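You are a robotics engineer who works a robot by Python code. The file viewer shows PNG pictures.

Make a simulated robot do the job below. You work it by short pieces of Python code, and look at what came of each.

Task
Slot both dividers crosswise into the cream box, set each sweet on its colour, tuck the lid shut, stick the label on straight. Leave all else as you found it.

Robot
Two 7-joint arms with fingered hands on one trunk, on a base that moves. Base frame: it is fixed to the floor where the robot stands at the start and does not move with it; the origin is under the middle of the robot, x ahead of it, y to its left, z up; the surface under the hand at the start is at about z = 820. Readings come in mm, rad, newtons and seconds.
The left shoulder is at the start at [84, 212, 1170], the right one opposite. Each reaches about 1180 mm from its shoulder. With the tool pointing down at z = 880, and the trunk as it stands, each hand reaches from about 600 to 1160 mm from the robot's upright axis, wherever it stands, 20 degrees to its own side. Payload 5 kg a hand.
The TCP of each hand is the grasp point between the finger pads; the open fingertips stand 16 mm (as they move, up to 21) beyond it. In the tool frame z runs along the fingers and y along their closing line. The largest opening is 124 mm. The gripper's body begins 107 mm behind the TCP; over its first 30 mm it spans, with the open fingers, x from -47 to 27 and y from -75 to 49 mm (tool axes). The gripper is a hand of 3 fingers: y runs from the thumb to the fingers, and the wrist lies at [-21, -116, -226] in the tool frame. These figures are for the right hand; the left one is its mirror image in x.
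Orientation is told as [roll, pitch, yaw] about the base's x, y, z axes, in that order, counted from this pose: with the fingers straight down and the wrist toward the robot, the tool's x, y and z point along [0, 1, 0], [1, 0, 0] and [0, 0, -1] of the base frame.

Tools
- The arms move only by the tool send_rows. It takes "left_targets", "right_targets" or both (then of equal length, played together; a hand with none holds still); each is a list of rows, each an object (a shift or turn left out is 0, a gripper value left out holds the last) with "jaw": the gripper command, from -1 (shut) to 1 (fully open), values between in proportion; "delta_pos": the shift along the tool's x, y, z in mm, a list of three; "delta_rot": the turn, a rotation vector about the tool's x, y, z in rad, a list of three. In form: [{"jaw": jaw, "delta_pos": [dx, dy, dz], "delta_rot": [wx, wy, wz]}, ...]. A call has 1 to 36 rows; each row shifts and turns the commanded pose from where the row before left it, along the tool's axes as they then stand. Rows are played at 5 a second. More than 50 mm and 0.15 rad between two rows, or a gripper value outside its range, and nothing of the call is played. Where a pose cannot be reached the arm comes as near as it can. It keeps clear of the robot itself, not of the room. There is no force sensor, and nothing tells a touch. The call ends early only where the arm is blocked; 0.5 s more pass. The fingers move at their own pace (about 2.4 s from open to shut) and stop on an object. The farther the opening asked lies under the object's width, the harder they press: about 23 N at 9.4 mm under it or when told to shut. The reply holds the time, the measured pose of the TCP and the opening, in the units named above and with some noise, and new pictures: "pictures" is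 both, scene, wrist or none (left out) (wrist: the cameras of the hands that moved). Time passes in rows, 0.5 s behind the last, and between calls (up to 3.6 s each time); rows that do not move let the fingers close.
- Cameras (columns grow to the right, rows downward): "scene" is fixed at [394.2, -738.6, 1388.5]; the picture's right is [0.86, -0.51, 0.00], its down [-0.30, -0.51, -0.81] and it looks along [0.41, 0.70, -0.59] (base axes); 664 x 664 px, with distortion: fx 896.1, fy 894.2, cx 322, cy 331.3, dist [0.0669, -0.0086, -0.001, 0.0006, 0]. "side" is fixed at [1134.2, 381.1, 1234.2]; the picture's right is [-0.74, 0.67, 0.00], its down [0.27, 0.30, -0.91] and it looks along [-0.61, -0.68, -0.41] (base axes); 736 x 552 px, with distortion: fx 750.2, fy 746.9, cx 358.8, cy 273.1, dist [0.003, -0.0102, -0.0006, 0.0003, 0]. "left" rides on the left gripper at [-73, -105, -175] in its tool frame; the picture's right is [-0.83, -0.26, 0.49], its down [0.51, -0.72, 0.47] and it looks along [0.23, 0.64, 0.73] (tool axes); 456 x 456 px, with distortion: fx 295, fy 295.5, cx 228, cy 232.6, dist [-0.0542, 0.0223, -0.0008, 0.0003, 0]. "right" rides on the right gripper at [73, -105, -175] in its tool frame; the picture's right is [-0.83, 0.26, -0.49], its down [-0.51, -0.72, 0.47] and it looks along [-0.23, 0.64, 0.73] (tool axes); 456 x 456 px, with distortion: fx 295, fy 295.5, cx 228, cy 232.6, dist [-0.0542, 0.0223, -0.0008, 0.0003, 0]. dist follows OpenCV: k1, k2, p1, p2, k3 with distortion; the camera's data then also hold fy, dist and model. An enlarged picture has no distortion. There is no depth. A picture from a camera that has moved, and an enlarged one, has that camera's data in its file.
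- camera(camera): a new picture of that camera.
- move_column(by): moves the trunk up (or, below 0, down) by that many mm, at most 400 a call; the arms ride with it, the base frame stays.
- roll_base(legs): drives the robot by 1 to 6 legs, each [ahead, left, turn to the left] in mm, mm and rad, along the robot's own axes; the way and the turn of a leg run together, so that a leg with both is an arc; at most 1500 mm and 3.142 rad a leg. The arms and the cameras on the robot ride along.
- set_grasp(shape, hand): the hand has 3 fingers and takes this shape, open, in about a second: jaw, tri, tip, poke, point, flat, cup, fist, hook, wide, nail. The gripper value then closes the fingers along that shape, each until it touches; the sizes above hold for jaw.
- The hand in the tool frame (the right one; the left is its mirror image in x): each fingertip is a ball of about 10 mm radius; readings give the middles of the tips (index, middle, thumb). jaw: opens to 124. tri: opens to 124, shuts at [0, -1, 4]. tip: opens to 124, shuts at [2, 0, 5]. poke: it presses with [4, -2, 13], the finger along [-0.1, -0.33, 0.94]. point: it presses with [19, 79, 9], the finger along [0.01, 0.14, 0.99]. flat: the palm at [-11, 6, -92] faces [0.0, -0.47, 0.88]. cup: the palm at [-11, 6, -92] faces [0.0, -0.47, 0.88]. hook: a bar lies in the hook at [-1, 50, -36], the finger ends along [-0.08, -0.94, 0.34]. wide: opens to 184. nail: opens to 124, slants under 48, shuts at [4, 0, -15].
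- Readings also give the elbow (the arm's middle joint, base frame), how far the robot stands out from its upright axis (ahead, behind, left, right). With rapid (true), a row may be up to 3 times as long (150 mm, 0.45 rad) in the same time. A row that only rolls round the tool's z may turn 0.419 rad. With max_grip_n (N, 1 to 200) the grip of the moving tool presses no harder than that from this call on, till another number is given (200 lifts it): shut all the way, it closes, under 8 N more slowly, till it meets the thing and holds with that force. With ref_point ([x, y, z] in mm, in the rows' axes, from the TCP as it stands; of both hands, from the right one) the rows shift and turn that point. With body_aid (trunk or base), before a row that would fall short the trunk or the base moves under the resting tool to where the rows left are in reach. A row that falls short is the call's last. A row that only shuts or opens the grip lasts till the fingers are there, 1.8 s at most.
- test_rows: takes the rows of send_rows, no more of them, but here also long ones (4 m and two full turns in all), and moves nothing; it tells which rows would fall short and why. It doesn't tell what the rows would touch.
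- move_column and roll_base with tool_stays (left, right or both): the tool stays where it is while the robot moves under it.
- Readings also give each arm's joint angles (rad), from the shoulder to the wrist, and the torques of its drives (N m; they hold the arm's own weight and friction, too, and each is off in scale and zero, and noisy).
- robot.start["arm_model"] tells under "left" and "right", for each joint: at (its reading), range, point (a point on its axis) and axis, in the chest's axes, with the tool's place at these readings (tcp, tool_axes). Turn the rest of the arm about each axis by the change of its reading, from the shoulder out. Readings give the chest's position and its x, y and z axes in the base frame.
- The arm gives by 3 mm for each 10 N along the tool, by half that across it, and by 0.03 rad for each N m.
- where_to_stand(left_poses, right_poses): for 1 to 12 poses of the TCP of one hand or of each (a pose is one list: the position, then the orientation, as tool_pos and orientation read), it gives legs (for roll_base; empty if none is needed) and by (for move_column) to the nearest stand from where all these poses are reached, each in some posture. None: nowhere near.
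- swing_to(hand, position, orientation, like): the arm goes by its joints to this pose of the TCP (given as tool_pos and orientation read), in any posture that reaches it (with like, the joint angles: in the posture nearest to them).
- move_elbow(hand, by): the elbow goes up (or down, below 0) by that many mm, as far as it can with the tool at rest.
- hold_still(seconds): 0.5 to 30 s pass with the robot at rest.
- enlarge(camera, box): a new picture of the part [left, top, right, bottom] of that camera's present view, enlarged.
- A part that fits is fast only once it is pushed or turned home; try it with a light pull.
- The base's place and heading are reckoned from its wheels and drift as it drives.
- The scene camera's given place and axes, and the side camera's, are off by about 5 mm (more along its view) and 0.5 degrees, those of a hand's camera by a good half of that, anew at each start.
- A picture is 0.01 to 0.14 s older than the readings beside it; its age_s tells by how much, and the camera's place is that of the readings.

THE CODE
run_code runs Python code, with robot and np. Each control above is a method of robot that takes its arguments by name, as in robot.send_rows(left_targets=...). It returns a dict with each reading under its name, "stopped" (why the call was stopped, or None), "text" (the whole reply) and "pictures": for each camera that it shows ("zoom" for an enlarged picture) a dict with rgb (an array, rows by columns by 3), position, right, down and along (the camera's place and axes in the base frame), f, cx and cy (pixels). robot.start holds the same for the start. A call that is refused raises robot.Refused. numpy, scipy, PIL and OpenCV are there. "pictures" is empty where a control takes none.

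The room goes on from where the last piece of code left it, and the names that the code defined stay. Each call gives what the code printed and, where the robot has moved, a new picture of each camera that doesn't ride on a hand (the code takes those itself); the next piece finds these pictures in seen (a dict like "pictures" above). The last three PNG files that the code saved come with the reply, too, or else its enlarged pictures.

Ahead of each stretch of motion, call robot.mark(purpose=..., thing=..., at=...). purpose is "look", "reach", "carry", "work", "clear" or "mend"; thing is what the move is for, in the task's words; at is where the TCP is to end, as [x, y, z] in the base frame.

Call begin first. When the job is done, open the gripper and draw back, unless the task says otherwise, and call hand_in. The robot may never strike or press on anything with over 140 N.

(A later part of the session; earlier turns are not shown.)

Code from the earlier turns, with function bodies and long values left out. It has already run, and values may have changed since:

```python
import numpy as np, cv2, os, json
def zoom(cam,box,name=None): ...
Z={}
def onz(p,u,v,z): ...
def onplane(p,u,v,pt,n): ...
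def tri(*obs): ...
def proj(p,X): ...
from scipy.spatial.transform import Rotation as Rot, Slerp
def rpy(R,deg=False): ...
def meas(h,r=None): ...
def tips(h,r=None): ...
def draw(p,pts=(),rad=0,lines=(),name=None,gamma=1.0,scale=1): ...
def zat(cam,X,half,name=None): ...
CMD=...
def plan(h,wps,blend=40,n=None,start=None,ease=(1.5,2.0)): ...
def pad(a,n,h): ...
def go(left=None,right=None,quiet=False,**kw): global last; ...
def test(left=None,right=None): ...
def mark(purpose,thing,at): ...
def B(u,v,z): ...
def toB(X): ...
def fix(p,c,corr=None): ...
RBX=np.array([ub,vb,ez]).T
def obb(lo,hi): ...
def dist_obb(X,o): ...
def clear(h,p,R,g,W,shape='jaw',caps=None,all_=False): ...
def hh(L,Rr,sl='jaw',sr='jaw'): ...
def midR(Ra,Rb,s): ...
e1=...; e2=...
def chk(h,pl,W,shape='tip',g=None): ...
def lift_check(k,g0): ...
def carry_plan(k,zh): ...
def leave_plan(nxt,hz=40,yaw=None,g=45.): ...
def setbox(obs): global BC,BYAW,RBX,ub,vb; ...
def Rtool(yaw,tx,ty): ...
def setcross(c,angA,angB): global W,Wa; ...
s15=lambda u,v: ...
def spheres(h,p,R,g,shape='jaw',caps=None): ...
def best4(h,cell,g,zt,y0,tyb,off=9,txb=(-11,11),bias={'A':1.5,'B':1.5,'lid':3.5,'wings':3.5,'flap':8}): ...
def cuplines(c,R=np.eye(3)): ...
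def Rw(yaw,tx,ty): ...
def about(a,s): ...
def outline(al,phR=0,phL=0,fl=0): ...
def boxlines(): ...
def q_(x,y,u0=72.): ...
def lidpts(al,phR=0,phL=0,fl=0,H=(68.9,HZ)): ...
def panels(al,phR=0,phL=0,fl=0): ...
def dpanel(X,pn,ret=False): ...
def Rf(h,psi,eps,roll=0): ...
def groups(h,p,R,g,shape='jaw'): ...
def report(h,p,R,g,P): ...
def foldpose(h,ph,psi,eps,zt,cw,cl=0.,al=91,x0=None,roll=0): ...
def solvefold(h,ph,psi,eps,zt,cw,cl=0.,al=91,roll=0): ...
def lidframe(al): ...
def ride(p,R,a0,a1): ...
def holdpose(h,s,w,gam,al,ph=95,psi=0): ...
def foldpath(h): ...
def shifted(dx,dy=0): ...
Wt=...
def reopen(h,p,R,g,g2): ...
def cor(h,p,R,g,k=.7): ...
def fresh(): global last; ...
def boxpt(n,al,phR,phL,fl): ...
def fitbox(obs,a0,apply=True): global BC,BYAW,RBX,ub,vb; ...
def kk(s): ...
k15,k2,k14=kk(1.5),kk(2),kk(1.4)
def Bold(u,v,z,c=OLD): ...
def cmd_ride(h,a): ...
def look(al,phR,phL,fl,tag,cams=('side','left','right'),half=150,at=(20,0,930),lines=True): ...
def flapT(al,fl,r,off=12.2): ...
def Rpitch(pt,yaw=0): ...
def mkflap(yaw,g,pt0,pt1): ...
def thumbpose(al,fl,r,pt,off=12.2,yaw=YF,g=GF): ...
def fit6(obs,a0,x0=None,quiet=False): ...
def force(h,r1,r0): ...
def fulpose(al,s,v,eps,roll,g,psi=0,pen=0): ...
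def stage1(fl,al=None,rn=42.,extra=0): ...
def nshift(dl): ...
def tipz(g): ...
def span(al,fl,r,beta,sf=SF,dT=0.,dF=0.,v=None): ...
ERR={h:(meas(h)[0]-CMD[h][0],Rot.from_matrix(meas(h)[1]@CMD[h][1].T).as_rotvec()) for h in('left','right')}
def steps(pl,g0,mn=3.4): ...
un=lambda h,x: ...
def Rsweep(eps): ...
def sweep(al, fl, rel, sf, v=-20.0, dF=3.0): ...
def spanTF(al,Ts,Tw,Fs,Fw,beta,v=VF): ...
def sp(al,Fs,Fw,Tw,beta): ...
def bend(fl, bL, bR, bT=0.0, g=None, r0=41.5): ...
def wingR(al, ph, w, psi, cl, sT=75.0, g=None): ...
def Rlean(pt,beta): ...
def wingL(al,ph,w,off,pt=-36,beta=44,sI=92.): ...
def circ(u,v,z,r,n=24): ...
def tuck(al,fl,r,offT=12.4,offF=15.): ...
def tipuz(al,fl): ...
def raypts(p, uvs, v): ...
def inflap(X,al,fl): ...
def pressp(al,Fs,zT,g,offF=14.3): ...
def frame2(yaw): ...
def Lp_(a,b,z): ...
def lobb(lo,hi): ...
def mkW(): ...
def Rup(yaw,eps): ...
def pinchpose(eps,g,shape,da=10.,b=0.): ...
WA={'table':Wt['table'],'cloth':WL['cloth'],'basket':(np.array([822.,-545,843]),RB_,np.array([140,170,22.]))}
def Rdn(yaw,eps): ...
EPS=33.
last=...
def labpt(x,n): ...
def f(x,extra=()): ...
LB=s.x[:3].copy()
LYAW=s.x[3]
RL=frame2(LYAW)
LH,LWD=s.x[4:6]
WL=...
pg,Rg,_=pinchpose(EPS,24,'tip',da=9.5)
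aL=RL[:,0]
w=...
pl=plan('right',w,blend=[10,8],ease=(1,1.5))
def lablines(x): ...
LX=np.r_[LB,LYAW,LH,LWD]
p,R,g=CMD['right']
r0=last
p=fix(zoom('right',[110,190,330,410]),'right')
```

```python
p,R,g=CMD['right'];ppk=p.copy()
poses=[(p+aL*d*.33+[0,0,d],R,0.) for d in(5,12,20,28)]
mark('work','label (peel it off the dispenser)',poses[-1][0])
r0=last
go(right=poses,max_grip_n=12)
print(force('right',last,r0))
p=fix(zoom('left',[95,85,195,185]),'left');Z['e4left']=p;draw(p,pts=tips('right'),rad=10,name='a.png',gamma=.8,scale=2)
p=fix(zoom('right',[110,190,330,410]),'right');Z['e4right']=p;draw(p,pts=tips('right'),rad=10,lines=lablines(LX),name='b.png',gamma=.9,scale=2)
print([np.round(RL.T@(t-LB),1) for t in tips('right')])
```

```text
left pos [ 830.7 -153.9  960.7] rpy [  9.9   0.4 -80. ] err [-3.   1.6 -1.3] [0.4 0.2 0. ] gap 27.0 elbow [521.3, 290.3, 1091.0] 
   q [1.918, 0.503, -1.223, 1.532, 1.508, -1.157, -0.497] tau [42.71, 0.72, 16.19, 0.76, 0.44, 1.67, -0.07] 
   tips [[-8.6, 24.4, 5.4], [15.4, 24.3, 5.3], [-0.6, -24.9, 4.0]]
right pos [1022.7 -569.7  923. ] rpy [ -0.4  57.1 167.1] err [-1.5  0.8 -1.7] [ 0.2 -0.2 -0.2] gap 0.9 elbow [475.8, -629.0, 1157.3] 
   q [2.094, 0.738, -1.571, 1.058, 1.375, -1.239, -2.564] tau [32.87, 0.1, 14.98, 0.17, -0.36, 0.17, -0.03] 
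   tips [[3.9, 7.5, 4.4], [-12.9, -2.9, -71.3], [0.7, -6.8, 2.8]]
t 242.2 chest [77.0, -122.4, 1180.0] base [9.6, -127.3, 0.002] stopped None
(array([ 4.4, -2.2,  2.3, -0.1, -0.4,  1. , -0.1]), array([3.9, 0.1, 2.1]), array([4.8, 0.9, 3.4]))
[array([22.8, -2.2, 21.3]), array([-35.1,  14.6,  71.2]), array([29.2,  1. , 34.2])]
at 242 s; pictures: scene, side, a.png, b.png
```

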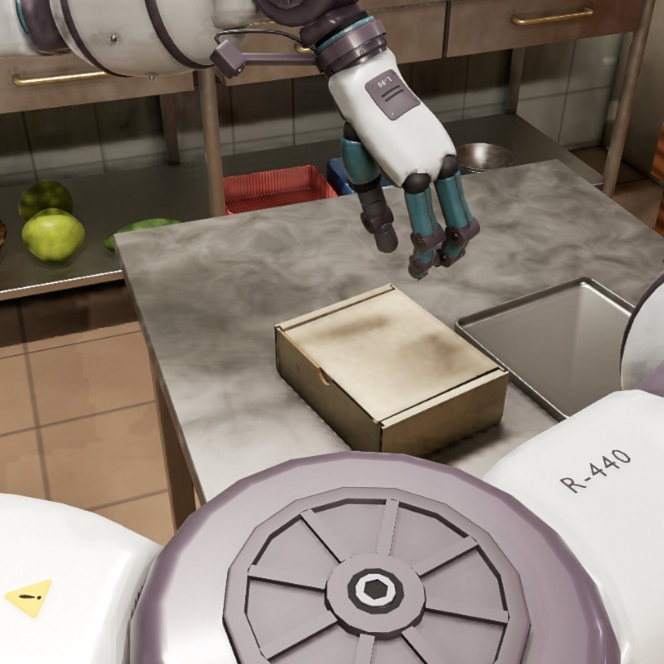

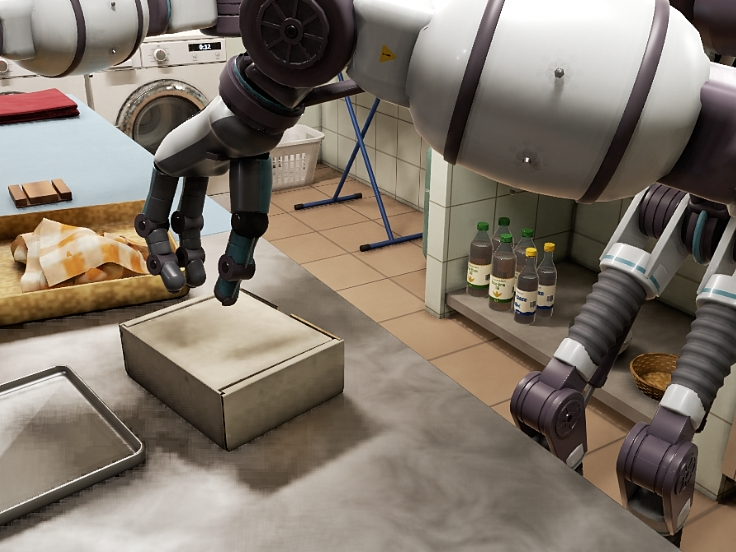

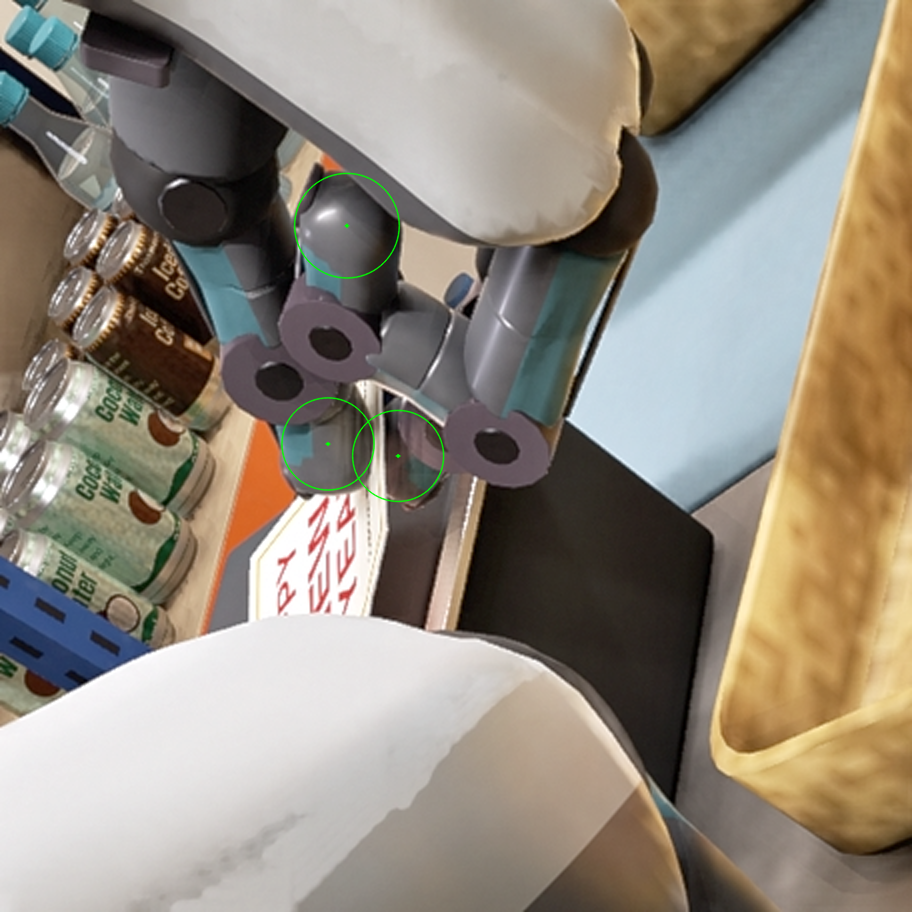

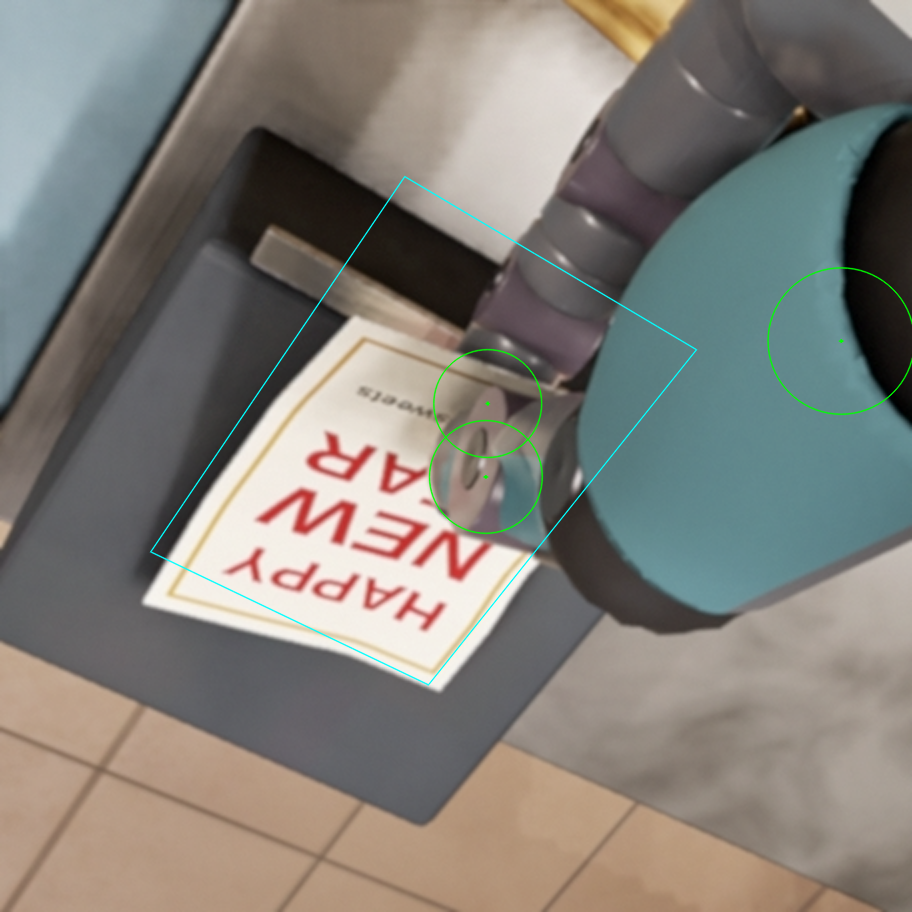

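```python
p,R,g=CMD['right']
poses=[(p+aL*a_+[0,0,d],R,0.) for a_,d in((2,8),(4,18),(5,30),(4,43),(2,52))]
mark('work','label (peel it off the dispenser)',poses[-1][0])
r0=last
go(right=poses)
p=fix(zoom('left',[60,70,200,210]),'left');Z['e5left']=p;draw(p,pts=tips('right'),rad=10,name='a.png',gamma=.8,scale=2)
p=fix(zoom('right',[110,190,330,410]),'right');Z['e5right']=p;draw(p,pts=tips('right'),rad=10,name='b.png',gamma=.9,scale=2)
print([np.round(RL.T@(t-LB),1) for t in tips('right')])
```

```text
left pos [ 830.5 -153.9  960.9] rpy [  9.9   0.3 -80. ] err [-3.2  1.6 -1.1] [0.3 0.2 0. ] gap 27.0 elbow [521.3, 290.3, 1091.0] 
   q [1.918, 0.503, -1.223, 1.532, 1.51, -1.157, -0.497] tau [43.01, 0.37, 15.82, 1.23, 0.38, 1.64, -0.05] 
   tips [[-8.6, 24.4, 5.4], [15.4, 24.3, 5.3], [-0.6, -24.9, 4.0]]
right pos [1023.9 -568.7  977.5] rpy [ -0.3  57.1 167.1] err [-2.2  2.2  0.8] [ 0.2 -0.2 -0.2] gap 1.0 elbow [474.2, -627.7, 1175.1] 
   q [2.145, 0.735, -1.538, 1.052, 1.379, -1.314, -2.581] tau [31.78, -2.05, 15.07, -0.39, -0.24, 0.12, -0.15] 
   tips [[4.1, 8.5, 5.5], [-12.9, -2.9, -71.3], [0.7, -6.8, 2.8]]
t 243.5 chest [76.7, -122.4, 1180.1] base [9.6, -127.3, 0.002] stopped None
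[array([24.1, -1.1, 74.4]), array([-34.1,  15.9, 125.7]), array([30.2,  2.2, 88.7])]
at 244 s; pictures: scene, side, a.png, b.png
```

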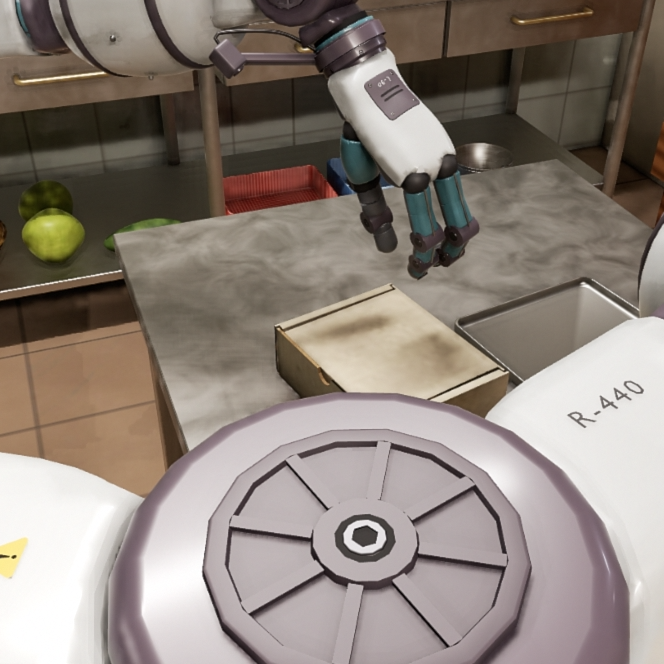

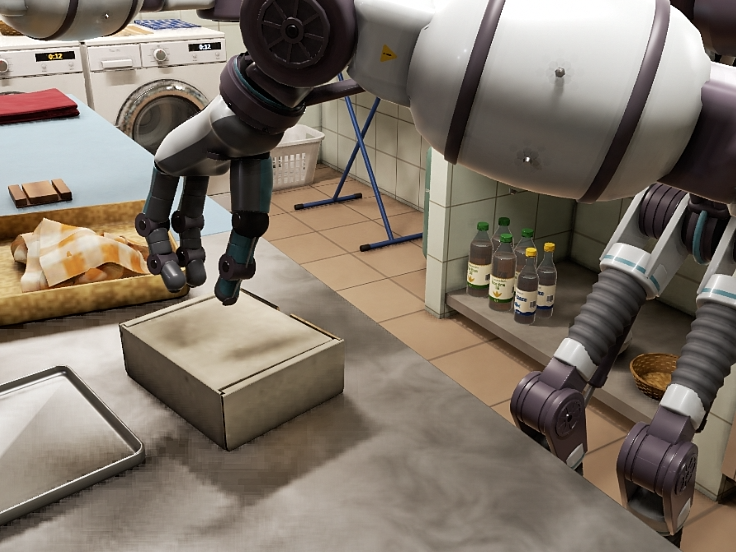

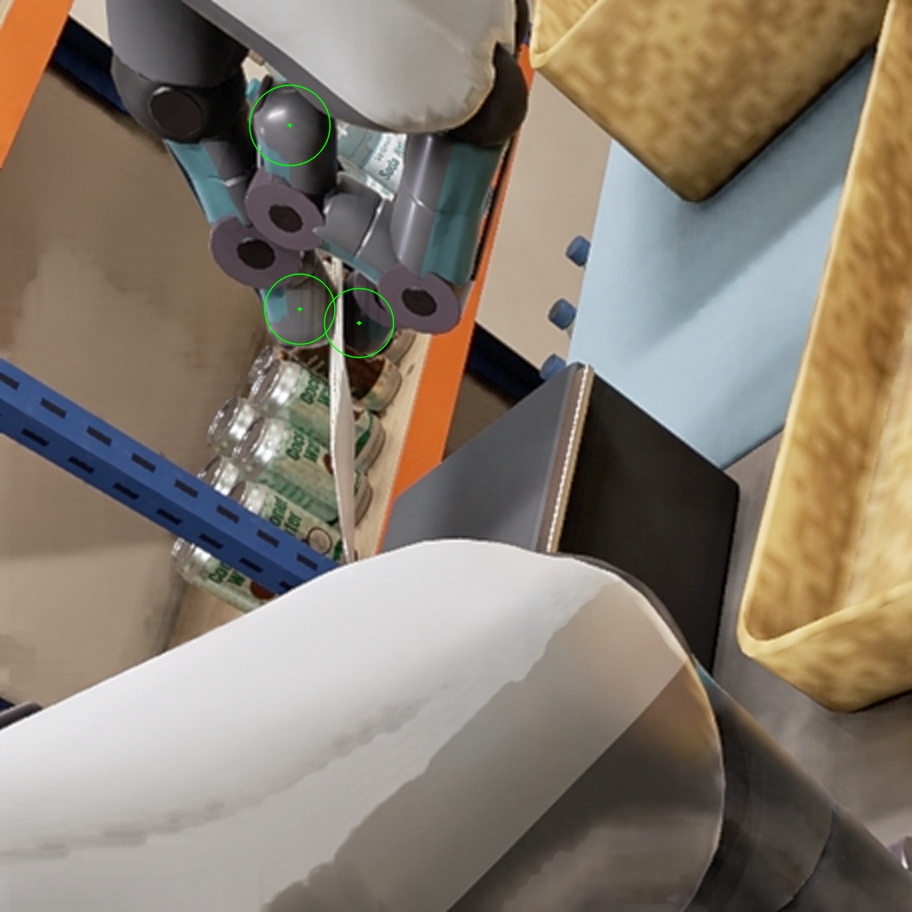

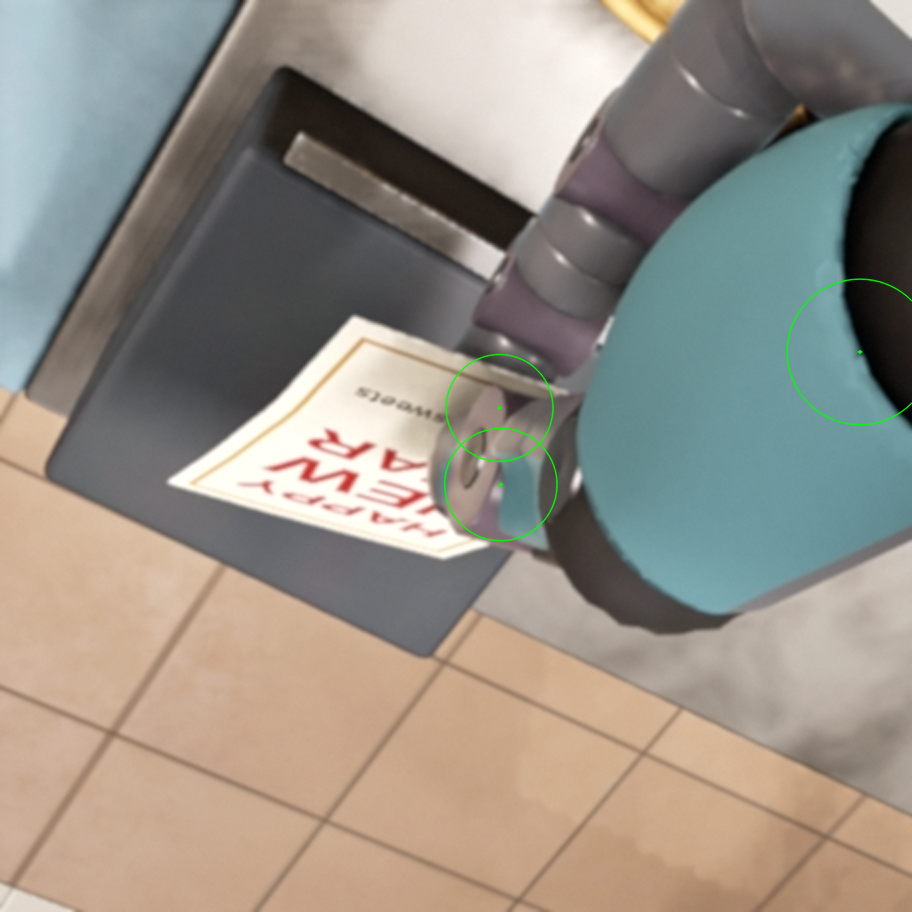

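```python
a,b=Z['e5left'],Z['e5right']
def ray(p,uv): 
    d=np.array(p['along'])+np.array(p['right'])*(uv[0]-p['cx'])/p['f']+np.array(p['down'])*(uv[1]-p['cy'])/p['f'];return d/np.linalg.norm(d)
pm,Rm=meas('right')
out={}
for n,ur,ul in(('BR',(354,317),(337,258)),('TR',(167,481),(353,420)),('TL',(444,558),(350,565)),('kinkR',(283,392),(335,300))):
    nrm=np.cross(ray(a,k2(*ul)),ray(a,k2(ul[0]+2,ul[1]+40)));X=onplane(b,*k2(*ur),a['position'],nrm);out[n]=X
    print(n,np.round(RL.T@(X-LB),1),'tool',np.round(Rm.T@(X-pm),1),'in left cam',(proj(a,X)[0]*2).round())
print('far edge',np.linalg.norm(out['TL']-out['TR']),'right side',np.linalg.norm(out['TR']-out['BR']))
e1=out['TL']-out['TR'];e2=out['TR']-out['BR'];print(RL.T@e1,RL.T@e2,np.degrees(np.arccos(e1@e2/np.linalg.norm(e1)/np.linalg.norm(e2))))
```

```text
Traceback (most recent call last):
  File "code181", line 8, in <module>
    nrm=np.cross(ray(a,k2(*ul)),ray(a,k2(ul[0]+2,ul[1]+40)));X=onplane(b,*k2(*ur),a['position'],nrm);out[n]=X
                                                               ~~~~~~~^^^^^^^^^^^^^^^^^^^^^^^^^^^^^^
  File "code4", line 14, in onplane
    o,d=ray(p,u,v); n=np.array(n,float); return o+d*np.dot(np.array(pt)-o,n)/np.dot(d,n)
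        ~~~^^^^^^^
TypeError: ray() takes 2 positional arguments but 3 were given
at 244 s; pictures: none, as the robot has not moved
```

```python
import linecache
src=''.join(linecache.getlines('code4'))
exec(src.split('def onz')[0])
rd=lambda p,uv:ray(p,*uv)[1]
out={}
for n,ur,ul in(('BR',(354,317),(337,258)),('TR',(167,481),(353,420)),('TL',(444,558),(350,565)),('kinkR',(283,392),(335,300))):
    nrm=np.cross(rd(a,k2(*ul)),rd(a,k2(ul[0]+2,ul[1]+40)));X=onplane(b,*k2(*ur),a['position'],nrm);out[n]=X
    print(n,np.round(RL.T@(X-LB),1),'tool',np.round(Rm.T@(X-pm),1),'in left cam',(proj(a,X)[0]*2).round())
print('far edge',np.linalg.norm(out['TL']-out['TR']),'right side',np.linalg.norm(out['TR']-out['BR']))
e1=out['TL']-out['TR'];e2=out['TR']-out['BR'];print(RL.T@e1,RL.T@e2,np.degrees(np.arccos(e1@e2/np.linalg.norm(e1)/np.linalg.norm(e2))))
```

```text
BR [  9.6 -39.9 101.5] tool [ 42.9  -6.6 -21.4] in left cam [331. 139.]
TR [ 92.8 -40.6  43.6] tool [43.4 -3.2 79.9] in left cam [352. 397.]
TL [86.3 27.5 31.7] tool [-24.6  10.7  80.8] in left cam [350. 568.]
kinkR [ 36.4 -39.   84.9] tool [41.9 -7.2 10.2] in left cam [331. 229.]
far edge 69.45308075210122 right side 101.40721494743647
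[ -6.6  68.1 -11.9] [ 83.3  -0.7 -57.9] 89.2026626325972
at 244 s; pictures: none, as the robot has not moved
```

```python
a,b,c=Z['e1side'],Z['e1scene'],Z['e1left']
obs=[('BL',a,k14(474,672)),('FR',a,k14(561,163)),('FL',b,k14(80,347)),('FR',b,k14(449,700)),('BR',b,k14(884,506)),('BL',b,k14(482,200)),('FRb',b,k14(446,869)),('FLb',b,k14(90,510)),
     ('FL',c,k2(888,689)),('BL',c,k2(531,774)),('BR',c,k2(463,456)),('FR',c,k2(671,331))]
fitbox(obs,[-1,90,90,90])
TO={n:Rm.T@(out[n]-pm) for n in('BR','TR','TL')};TO['BL']=TO['BR']+TO['TL']-TO['TR']
def labframe(TO):
    l=(TO['TR']+TO['TL']-TO['BR']-TO['BL'])/2;w=(TO['TL']-TO['TR']);l/=np.linalg.norm(l);w-=l*(w@l);w/=np.linalg.norm(w)
    return np.array([l,w,np.cross(l,w)]).T,(TO['TR']+TO['TL'])/2
def placepose(TO,th,u,v,z):
    Mt,ft=labframe(TO);t=np.radians(th);l=np.array([np.cos(t),0,-np.sin(t)]);w=np.array([0,1.,0])
    R=RBX@np.array([l,w,np.cross(l,w)]).T@Mt.T;return B(u,v,z)-R@ft,R,0.
def labcloud(TO,p,R):
    s,t=np.meshgrid(np.linspace(0,1,9),np.linspace(0,1,7));s=s.ravel()[:,None];t=t.ravel()[:,None]
    return p+((1-s)*((1-t)*TO['BR']+t*TO['BL'])+s*((1-t)*TO['TR']+t*TO['TL']))@R.T
ERR['right']=(np.array([-2.8,.5,-.7]),np.zeros(3))
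pp,Rp,_=placepose(TO,24,52,0,901);print(toB(pp),rpy(Rp,True))
p0,R0,_=CMD['right']
w=[(np.array([880,-440,985.]),midR(R0,Rp,.5),0,42),(B(-22,-110,948),Rp,0,42),(pp-ERR['right'][0],Rp,0,30)]
pl=plan('right',w,blend=[80,60],ease=(2,2.5));print(len(pl))
XL,_=spheres('left',*meas('left'),28,'jaw')
WB2={'box':obb([-70.3,-89,820],[70.3,89,881.5]),'tray':obb([108,-130,820],[300,130,833]),**{k:v for k,v in WL.items() if k!='label'}}
for x in pl:
    C=labcloud(TO,x[0],x[1]);C4=np.c_[C,np.zeros(len(C))]
    print(toB(x[0]).round(),'label',min((round(float(dist_obb(C4,o).min())),k) for k,o in WB2.items()),'to left',round(float((np.linalg.norm(C[:,None]-XL[None,:,:3],axis=2)-XL[None,:,3]).min())),clear('right',*x,WB2,'tip'),hh(meas('left')+(28,),x,'jaw','tip'))
chk('right',pl,WA,'tip');test(right=pl)
```

```text
box [ 791.9 -185.6] yaw 1.98 al,phR,phL,fl [-1. 90. 90. 90.] res mm [('BL', [-0.1, -0.2]), ('FR', [-6.4, -3.8]), ('FL', [0.1, -1.3]), ('FR', [-0.0, -0.5]), ('BR', [-0.7, -0.9]), ('BL', [-0.4, -1.2]), ('FRb', [-1.4, 1.2]), ('FLb', [-0.8, -0.4]), ('FL', [-4.3, -4.1]), ('BL', [-1.0, 0.5]), ('BR', [-0.2, 0.3]), ('FR', [0.8, -2.7])]
[-20.4   8.6 936.3] [-26.1  65.3 153.5]
16
[ 214. -386.  977.] label (33, 'disp') to left 349 (64.2, 'bar', 'itip') (292.3, 'palm2', 'wrist')
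[ 193. -366.  978.] label (35, 'disp') to left 322 (71.4, 'bar', 'itip') (272.1, 'mprox', 'palm2')
[ 164. -339.  980.] label (40, 'bar') to left 288 (57.8, 'cloth', 'mprox') (243.7, 'mprox', 'palm2')
[ 136. -312.  982.] label (54, 'bar') to left 254 (55.2, 'cloth', 'mpip') (217.8, 'mprox', 'palm2')
[ 109. -284.  982.] label (73, 'cloth') to left 222 (57.9, 'cloth', 'mpip') (193.8, 'mpip', 'palm2')
[  82. -255.  980.] label (59, 'cloth') to left 191 (59.6, 'cloth', 'ipip') (172.8, 'mpip', 'palm2')
[  58. -225.  976.] label (52, 'cloth') to left 161 (61.0, 'cloth', 'ipip') (156.2, 'mpip', 'palm2')
[  35. -193.  969.] label (65, 'cloth') to left 135 (67.1, 'cloth', 'ipip') (136.2, 'mpip', 'mdip')
[  14. -162.  961.] label (66, 'box') to left 112 (65.2, 'box', 'mpip') (117.3, 'mpip', 'mdip')
[  -5. -128.  953.] label (38, 'box') to left 91 (44.9, 'box', 'mprox') (98.2, 'ipip', 'mdip')
[-16. -96. 948.] label (31, 'box') to left 69 (36.7, 'box', 'mpip') (77.1, 'ipip', 'tip')
[-20. -69. 944.] label (27, 'box') to left 50 (33.1, 'box', 'mpip') (57.6, 'ipip', 'tip')
[-19. -41. 942.] label (25, 'box') to left 32 (30.4, 'box', 'mpip') (41.2, 'idip', 'ttip')
[-18. -14. 939.] label (22, 'box') to left 29 (27.9, 'box', 'mpip') (29.7, 'idip', 'ttip')
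[-18.   2. 938.] label (21, 'box') to left 30 (26.3, 'box', 'mpip') (26.7, 'itip', 'ttip')
[-18.   8. 937.] label (20, 'box') to left 30 (25.8, 'box', 'mpip') (26.2, 'itip', 'ttip')
hand [88, 74, 58, 55, 58, 60, 61, 67, 68, 66, 75, 92, 92, 89, 88, 87] (55.2, 'cloth', 'mpip') arm (212, 'cloth', 0) ik err 0.0 margin 0.41 elbow [ 485. -611. 1137.]
16 rows: every row is in reach
right fingertips at the last pose, as now bent (base frame): [[773.0, -180.0, 928.0], [707.0, -168.0, 969.0], [777.0, -179.0, 943.0]]
at 244 s; pictures: scene, side
```

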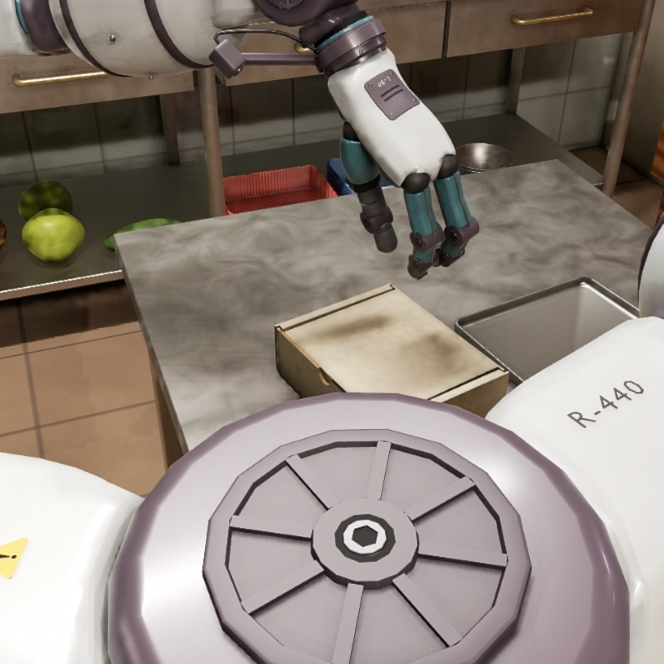

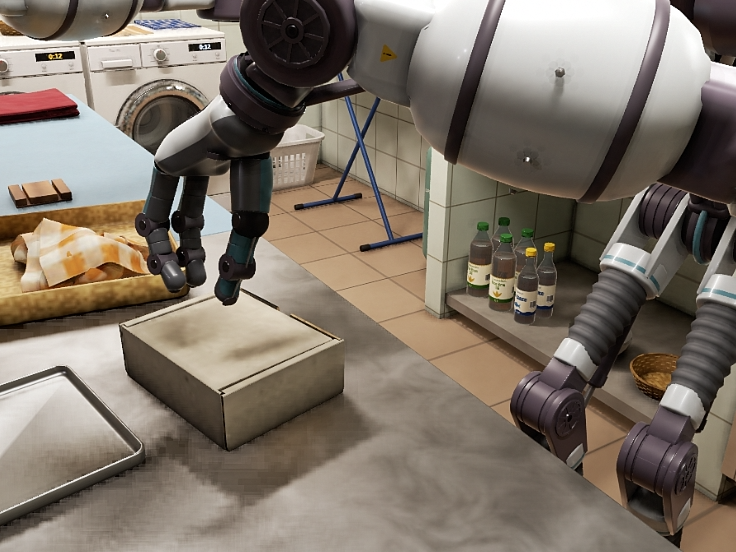

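```python
mark('carry','label',pp)
go(right=pl)
a=fix(zat('side',B(0,0,895),95),'side');Z['f1side']=a;draw(a,name='a.png',gamma=1,scale=1.4)
b=fix(zoom('left',[170,130,450,410]),'left');Z['f1left']=b;draw(b,name='b.png',gamma=1,scale=2)
c=fix(zoom('right',[40,120,340,420]),'right');Z['f1right']=c;draw(c,name='c.png',gamma=1,scale=2);
```

```text
left pos [ 831.2 -153.3  960.4] rpy [  9.9   0.4 -80. ] err [-2.5  2.2 -1.6] [0.4 0.2 0. ] gap 27.0 elbow [520.4, 293.5, 1091.2] 
   q [1.918, 0.503, -1.223, 1.531, 1.51, -1.157, -0.497] tau [43.12, 1.5, 15.95, 1.91, 0.42, 1.62, -0.01] 
   tips [[-8.6, 24.4, 5.4], [15.4, 24.3, 5.3], [-0.6, -24.9, 4.0]]
right pos [ 772.5 -177.6  937.5] rpy [-27.2  65.4 152.3] err [-1.5  0.7  0.5] [ 0.4 -0.3 -0.2] gap 1.0 elbow [480.1, -612.0, 1139.3] 
   q [2.044, 0.698, -1.564, 2.068, 0.972, -1.319, -1.602] tau [26.15, -0.9, 17.58, 1.88, -0.87, 0.1, -0.04] 
   tips [[4.1, 8.5, 5.5], [-12.9, -2.9, -71.3], [1.6, -6.1, 1.4]]
t 247.2 chest [76.8, -122.6, 1180.4] base [9.6, -127.3, 0.002] stopped None
at 247 s; pictures: scene, side, a.png, b.png, c.png
```

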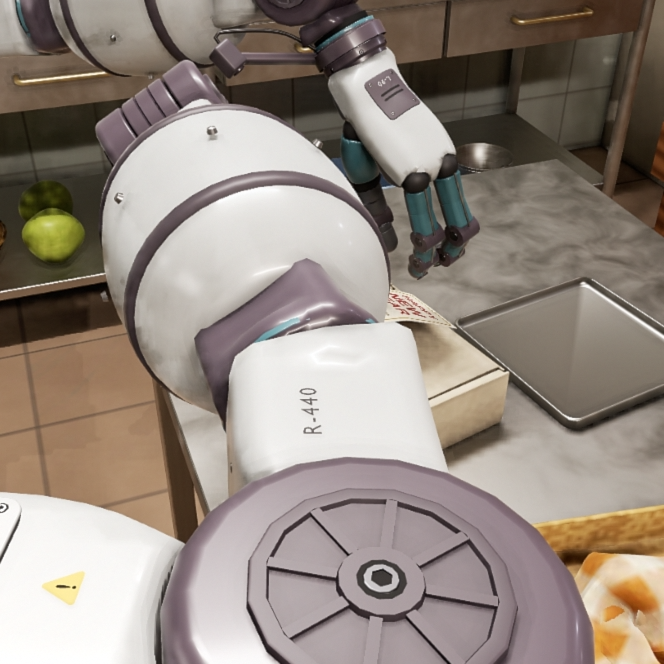

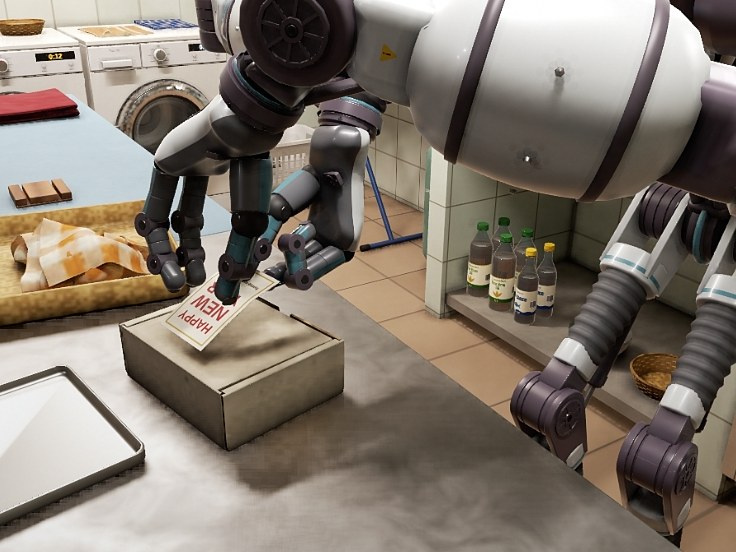

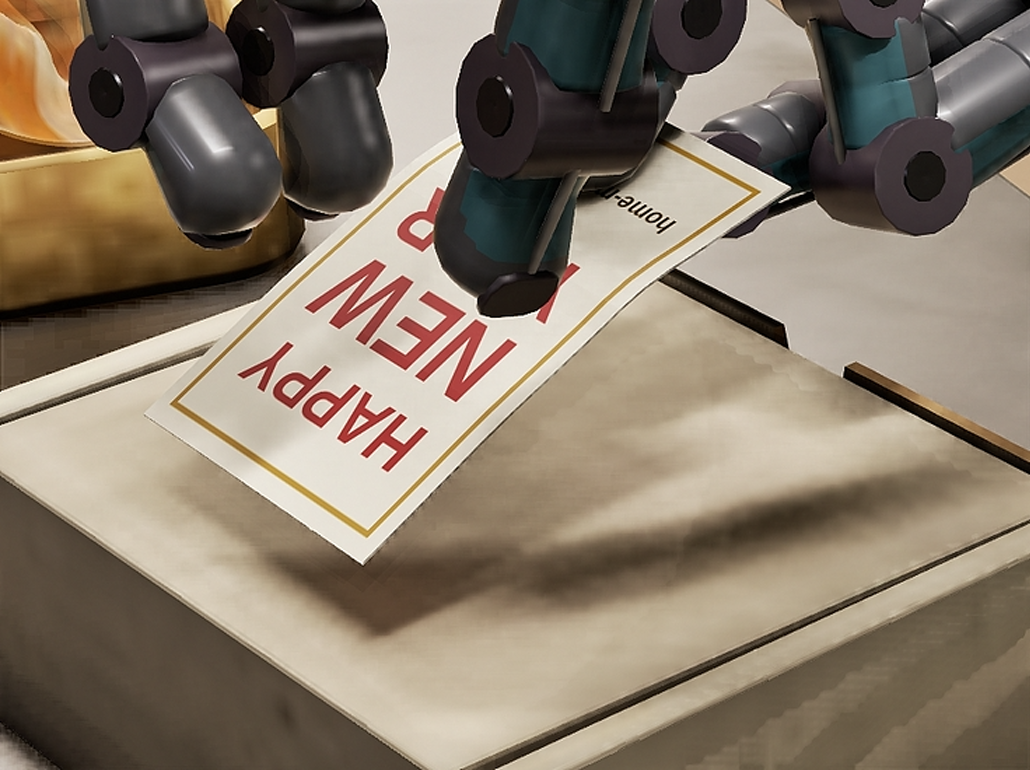

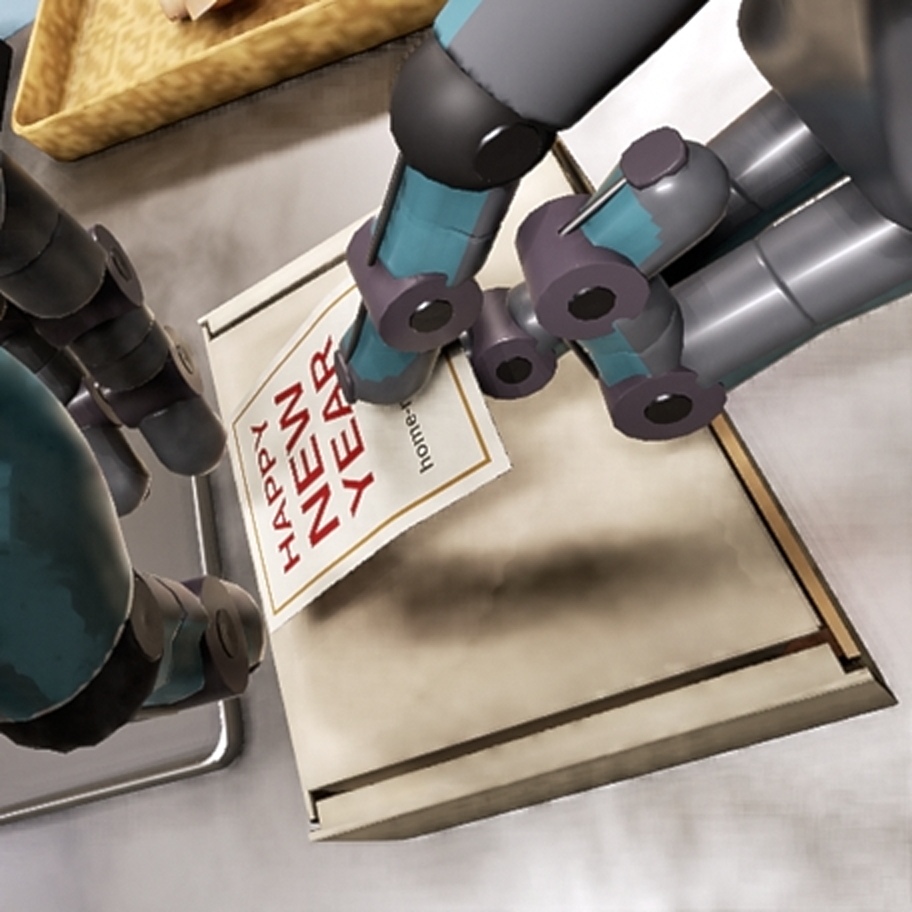

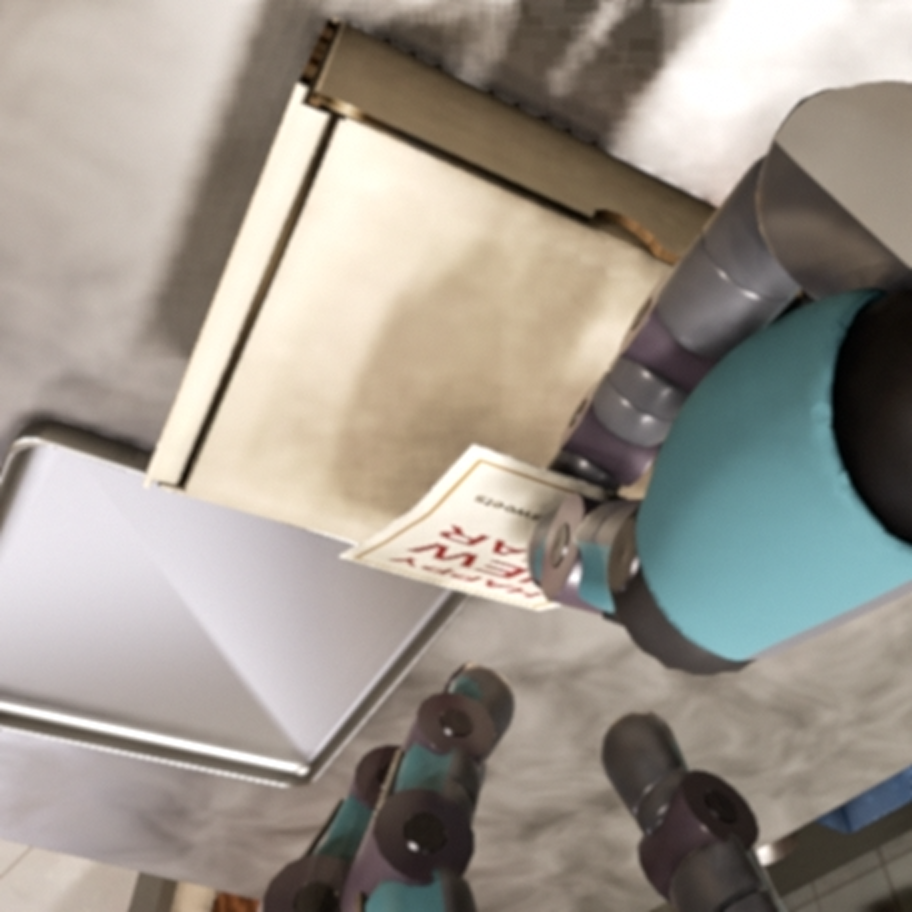

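```python
a,b,c=Z['f1side'],Z['f1left'],Z['f1right']
d=fix(zat('scene',B(50,-20,890),50),'scene');Z['f1scene']=d;draw(d,name='a.png',gamma=1,scale=1.4)
C={'TL':[(a,k14(363,564)),(b,k2(273,628)),(c,k2(543,610))],'TR':[(a,k14(145,414)),(b,k2(227,423)),(c,k2(340,556))],'BL':[(a,k14(791,187)),(b,k2(511,466))]}
for n,o in C.items():
    t=tri(*[(p,*u) for p,u in o]);print(n,toB(t[0]),t[1], [toB(tri((o[0][0],*o[0][1]),(p,*u))[0]).round(1).tolist() for p,u in o[1:]])
print('BR ray',[toB(onz(c,*k2(473,445),z)).round(1).tolist() for z in(940,944,948)])
print('box via left',[toB(onz(b,*k2(*u),880.6))[:2].round(1).tolist() for u in[(311,838),(197,322),(872,673)]],'via right',[toB(onz(c,*k2(*u),880.6))[:2].round(1).tolist() for u in[(145,485),(298,84)]])
e=Z['e1side'];print('hinge via side',[toB(onz(e,*k14(*u),881))[:2].round(1).tolist() for u in[(10,340),(466,657)]],'side rim',[toB(onz(e,*k14(*u),880.6))[:2].round(1).tolist() for u in[(474,668),(1029,414)]])
```

```text
TL [ 55.6  38.5 898. ] [0.7, 0.5, 1.1] [[56.0, 37.9, 897.8], [55.8, 38.9, 897.9]]
TR [ 55.9 -30.9 898.3] [0.9, 1.1, 0.9] [[56.1, -29.7, 899.4], [55.1, -31.8, 898.5]]
BL [-33.6  40.6 938.8] [0.1, 0.1] [[-33.6, 40.6, 938.8]]
BR ray [[-37.0, -31.3, 940.0], [-40.2, -32.9, 944.0], [-43.5, -34.5, 948.0]]
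box via left [[68.6, 88.4], [70.7, -88.7], [-70.9, 87.6]] via right [[67.1, -90.9], [-72.3, -92.1]]
hinge via side [[69.4, -84.1], [69.1, 85.2]] side rim [[69.8, 88.6], [-67.2, 89.0]]
at 247 s; pictures: a.png
```

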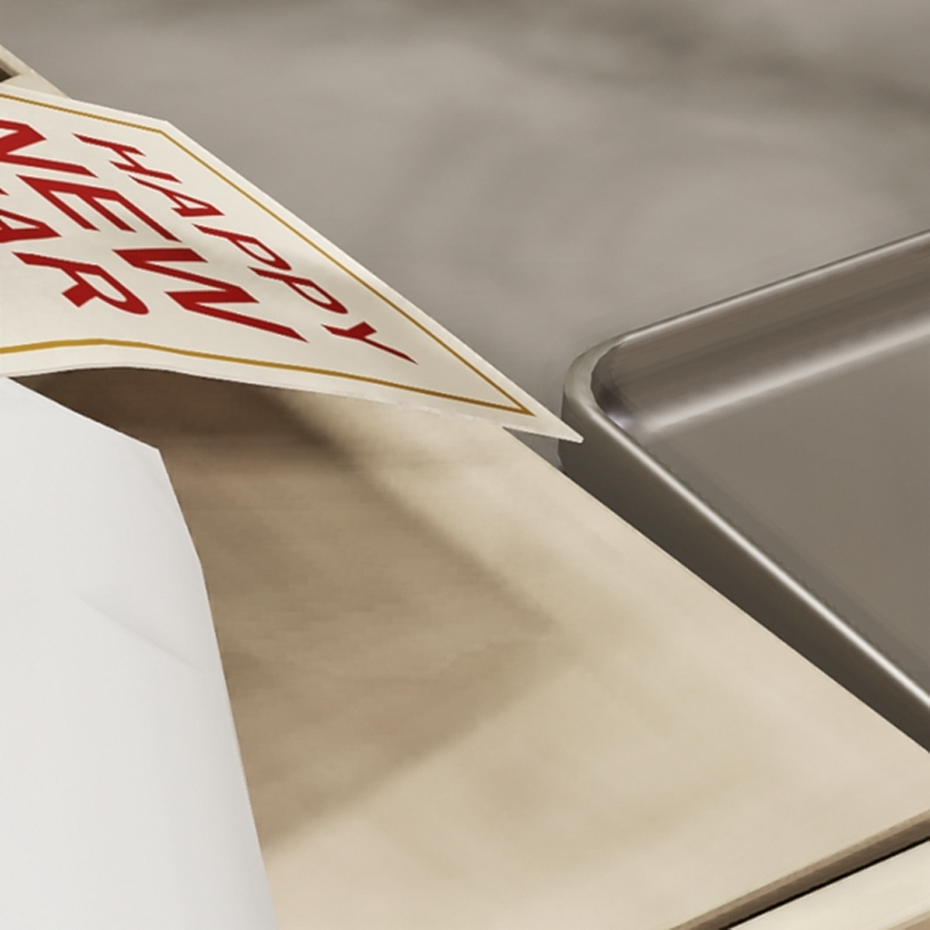

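```python
for n,u in(('TL',(166,121)),('TR',(583,440))): C[n].append((d,k14(*u)))
LC={n:tri(*[(p,*u) for p,u in o])[0] for n,o in C.items()};print({n:toB(x).round(1).tolist() for n,x in LC.items()})
e=toB(LC['TL'])-toB(LC['TR']);print('far edge yaw',np.degrees(np.arctan2(-e[0],e[1])))
def Rrub(tilt=10,yaw=10,roll=2.5): 
    return Rot.from_euler('z',yaw,degrees=True).as_matrix()@Rf('left',0,90-tilt)@Rot.from_euler('x',roll,degrees=True).as_matrix()
def nails(p,R,g): return [p+R@np.array(x) for x in((-8.4,10+g/2+6,18.5),(15.6,10+g/2+6,18.3),(-.4,-(10.7+g/2)-7,18))]
for r_ in(-2.5,2.5): print(r_,[toB(x).round(1).tolist() for x in nails(B(41,0,900),Rrub(10,10,r_),12)])
```

```text
{'TL': [56.0, 38.5, 898.1], 'TR': [56.1, -31.0, 898.3], 'BL': [-33.6, 40.6, 938.8]}
far edge yaw 0.08201509551267783
-2.5 [[39.8, -23.3, 881.3], [63.0, -19.2, 885.6], [39.9, 23.0, 881.2]]
2.5 [[39.9, -21.7, 879.4], [63.1, -17.6, 883.8], [39.3, 24.5, 883.2]]
at 247 s; pictures: none, as the robot has not moved
```

```python
Rr=Rrub(10,10,-2.5)
p0,R0,_=CMD['right'];pl0,Rl0,gl0=CMD['left']
dB=lambda u,v,z:RBX@np.array([u,v,z])
wr=[(p0+dB(-4.3,-3.8,-12),R0,0,7),(p0+dB(-4.5,-3.8,-17),R0,0,5),(p0+dB(-6.2,-3.8,-21),R0,0,4)]
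plr=plan('right',wr,blend=3,ease=(1,1))
PL=B(41,0,900.5)
E=np.array([-2.5,1.8,0])
wl=[(B(46,3,925)-E,Rr,12,16),(PL+[0,0,4]-E,Rr,12,9),(PL-[0,0,3.5]-E,Rr,12,4)]
pll=plan('left',wl,blend=[12,3],ease=(1.5,1));print(len(plr),len(pll))
pll=steps(pll,gl0);plr2=pad(plr,len(pll),'right')
WB3={'box':obb([-70.3,-89,820],[70.3,89,881.3])}
for l,r in zip(pll,plr2): print(toB(l[0]).round(),l[2],toB(r[0]).round(),clear('right',*un('right',r),WB3,'tip'),hh((l[0]+E,)+l[1:],un('right',r),'jaw','tip'))
print(clear('right',un('right',plr[-1])[0],R0,12,WB3,'tip',all_=True))
chk('left',pll,WA,'jaw');test(left=pll,right=plr2)
```

```text
5 9
[ 43.  26. 958.] 28.0 [-19.   7. 934.] (22.2, 'box', 'mpip') (31.7, 'itip', 'ttip')
[ 45.  18. 947.] 21.68845020532171 [-21.   5. 928.] (15.9, 'box', 'mpip') (34.7, 'itip', 'ttip')
[ 47.   9. 936.] 16.643242499577504 [-22.   4. 922.] (10.4, 'box', 'mpip') (37.1, 'idip', 'ttip')
[ 47.   2. 924.] 12.0 [-23.   4. 918.] (6.2, 'box', 'mpip') (38.1, 'idip', 'ttip')
[ 46.  -0. 916.] 12.0 [-24.   4. 916.] (4.6, 'box', 'mpip') (36.8, 'tip', 'ttip')
[ 44.  -1. 908.] 12.0 [-24.   4. 916.] (4.6, 'box', 'mpip') (33.7, 'tip', 'ttip')
[ 43.  -2. 902.] 12.0 [-24.   4. 916.] (4.6, 'box', 'mpip') (32.7, 'tip', 'ttip')
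[ 43.  -2. 899.] 12.0 [-24.   4. 916.] (4.6, 'box', 'mpip') (32.8, 'tip', 'ttip')
[ 43.  -2. 897.] 12.0 [-24.   4. 916.] (4.6, 'box', 'mpip') (33.0, 'tip', 'ttip')
[(4.6, 'box', 'mpip')]
hand [122, 111, 100, 88, 80, 72, 67, 63, 61] (61.2, 'table', 'itip') arm (192, 'table', 8) ik err 0.0 margin 0.86 elbow [ 519.  276. 1054.]
9 rows: every row is in reach
left fingertips at the last pose, as now bent (base frame): [[831.0, -210.0, 890.0], [853.0, -205.0, 894.0], [829.0, -160.0, 890.0]]
right fingertips at the last pose, as now bent (base frame): [[767.0, -184.0, 907.0], [701.0, -172.0, 948.0], [770.0, -184.0, 922.0]]
at 247 s; pictures: scene, side
```

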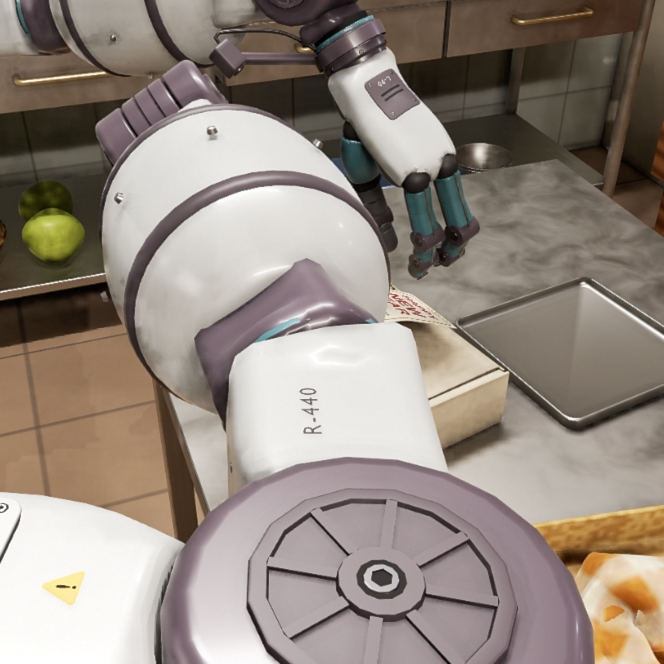

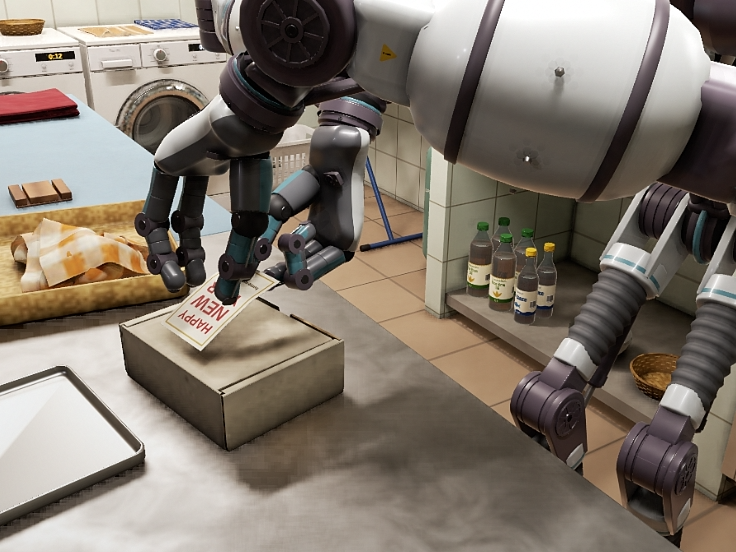

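```python
mark('carry','label (lay it on the lid)',plr[-1][0])
r0=last
go(left=pll+[pll[-1]],right=pad(plr,len(pll)+1,'right'))
print(force('left',last,r0))
a=fix(zat('side',B(0,0,890),95),'side');Z['f2side']=a
LT_=[B(51.5,35,881.5),B(51.5,-35,881.5),B(-48.5,-35,879.8),B(-48.5,35,879.8)];LTl=[(LT_[i],LT_[(i+1)%4]) for i in range(4)]
draw(a,lines=LTl,name='a.png',gamma=1,scale=1.4)
b=fix(zoom('left',[150,110,450,410]),'left');Z['f2left']=b;draw(b,lines=LTl,name='b.png',gamma=1,scale=2)
c=fix(zoom('right',[40,120,340,420]),'right');Z['f2right']=c;draw(c,lines=LTl,name='c.png',gamma=1,scale=2);
```

```text
left pos [ 833.  -185.9  898.7] rpy [ 10.   -2.5 -78.6] err [-2.3  0.1  1.7] [-0.   0.  -0.2] gap 10.5 elbow [518.3, 277.7, 1053.1] 
   q [1.827, 0.469, -1.237, 1.522, 1.426, -1.049, -0.473] tau [40.04, 1.44, 12.85, 0.83, -0.03, 0.92, -0.23] 
   tips [[-8.4, 14.3, 4.8], [16.4, 15.5, 4.4], [-0.1, -16.5, 4.3]]
right pos [ 765.2 -182.3  916.3] rpy [-27.2  65.4 152.5] err [-2.7 -0.   0.3] [ 0.4 -0.3 -0.1] gap 0.8 elbow [481.3, -617.2, 1129.9] 
   q [2.023, 0.71, -1.593, 2.079, 0.934, -1.295, -1.585] tau [26.31, -1.34, 18.12, 3.32, -0.72, 0.04, -0.17] 
   tips [[3.2, 7.7, 5.3], [-12.9, -2.9, -71.3], [1.6, -6.1, 1.4]]
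t 249.7 chest [76.9, -122.9, 1180.8] base [9.6, -127.3, 0.002] stopped None
(array([-3.1, -0.1, -3.1, -1.1, -0.5, -0.7, -0.2]), array([ 0.1,  2.9, -1.6]), array([ 1.2, -0.8, -5.1]))
at 250 s; pictures: scene, side, a.png, b.png, c.png
```

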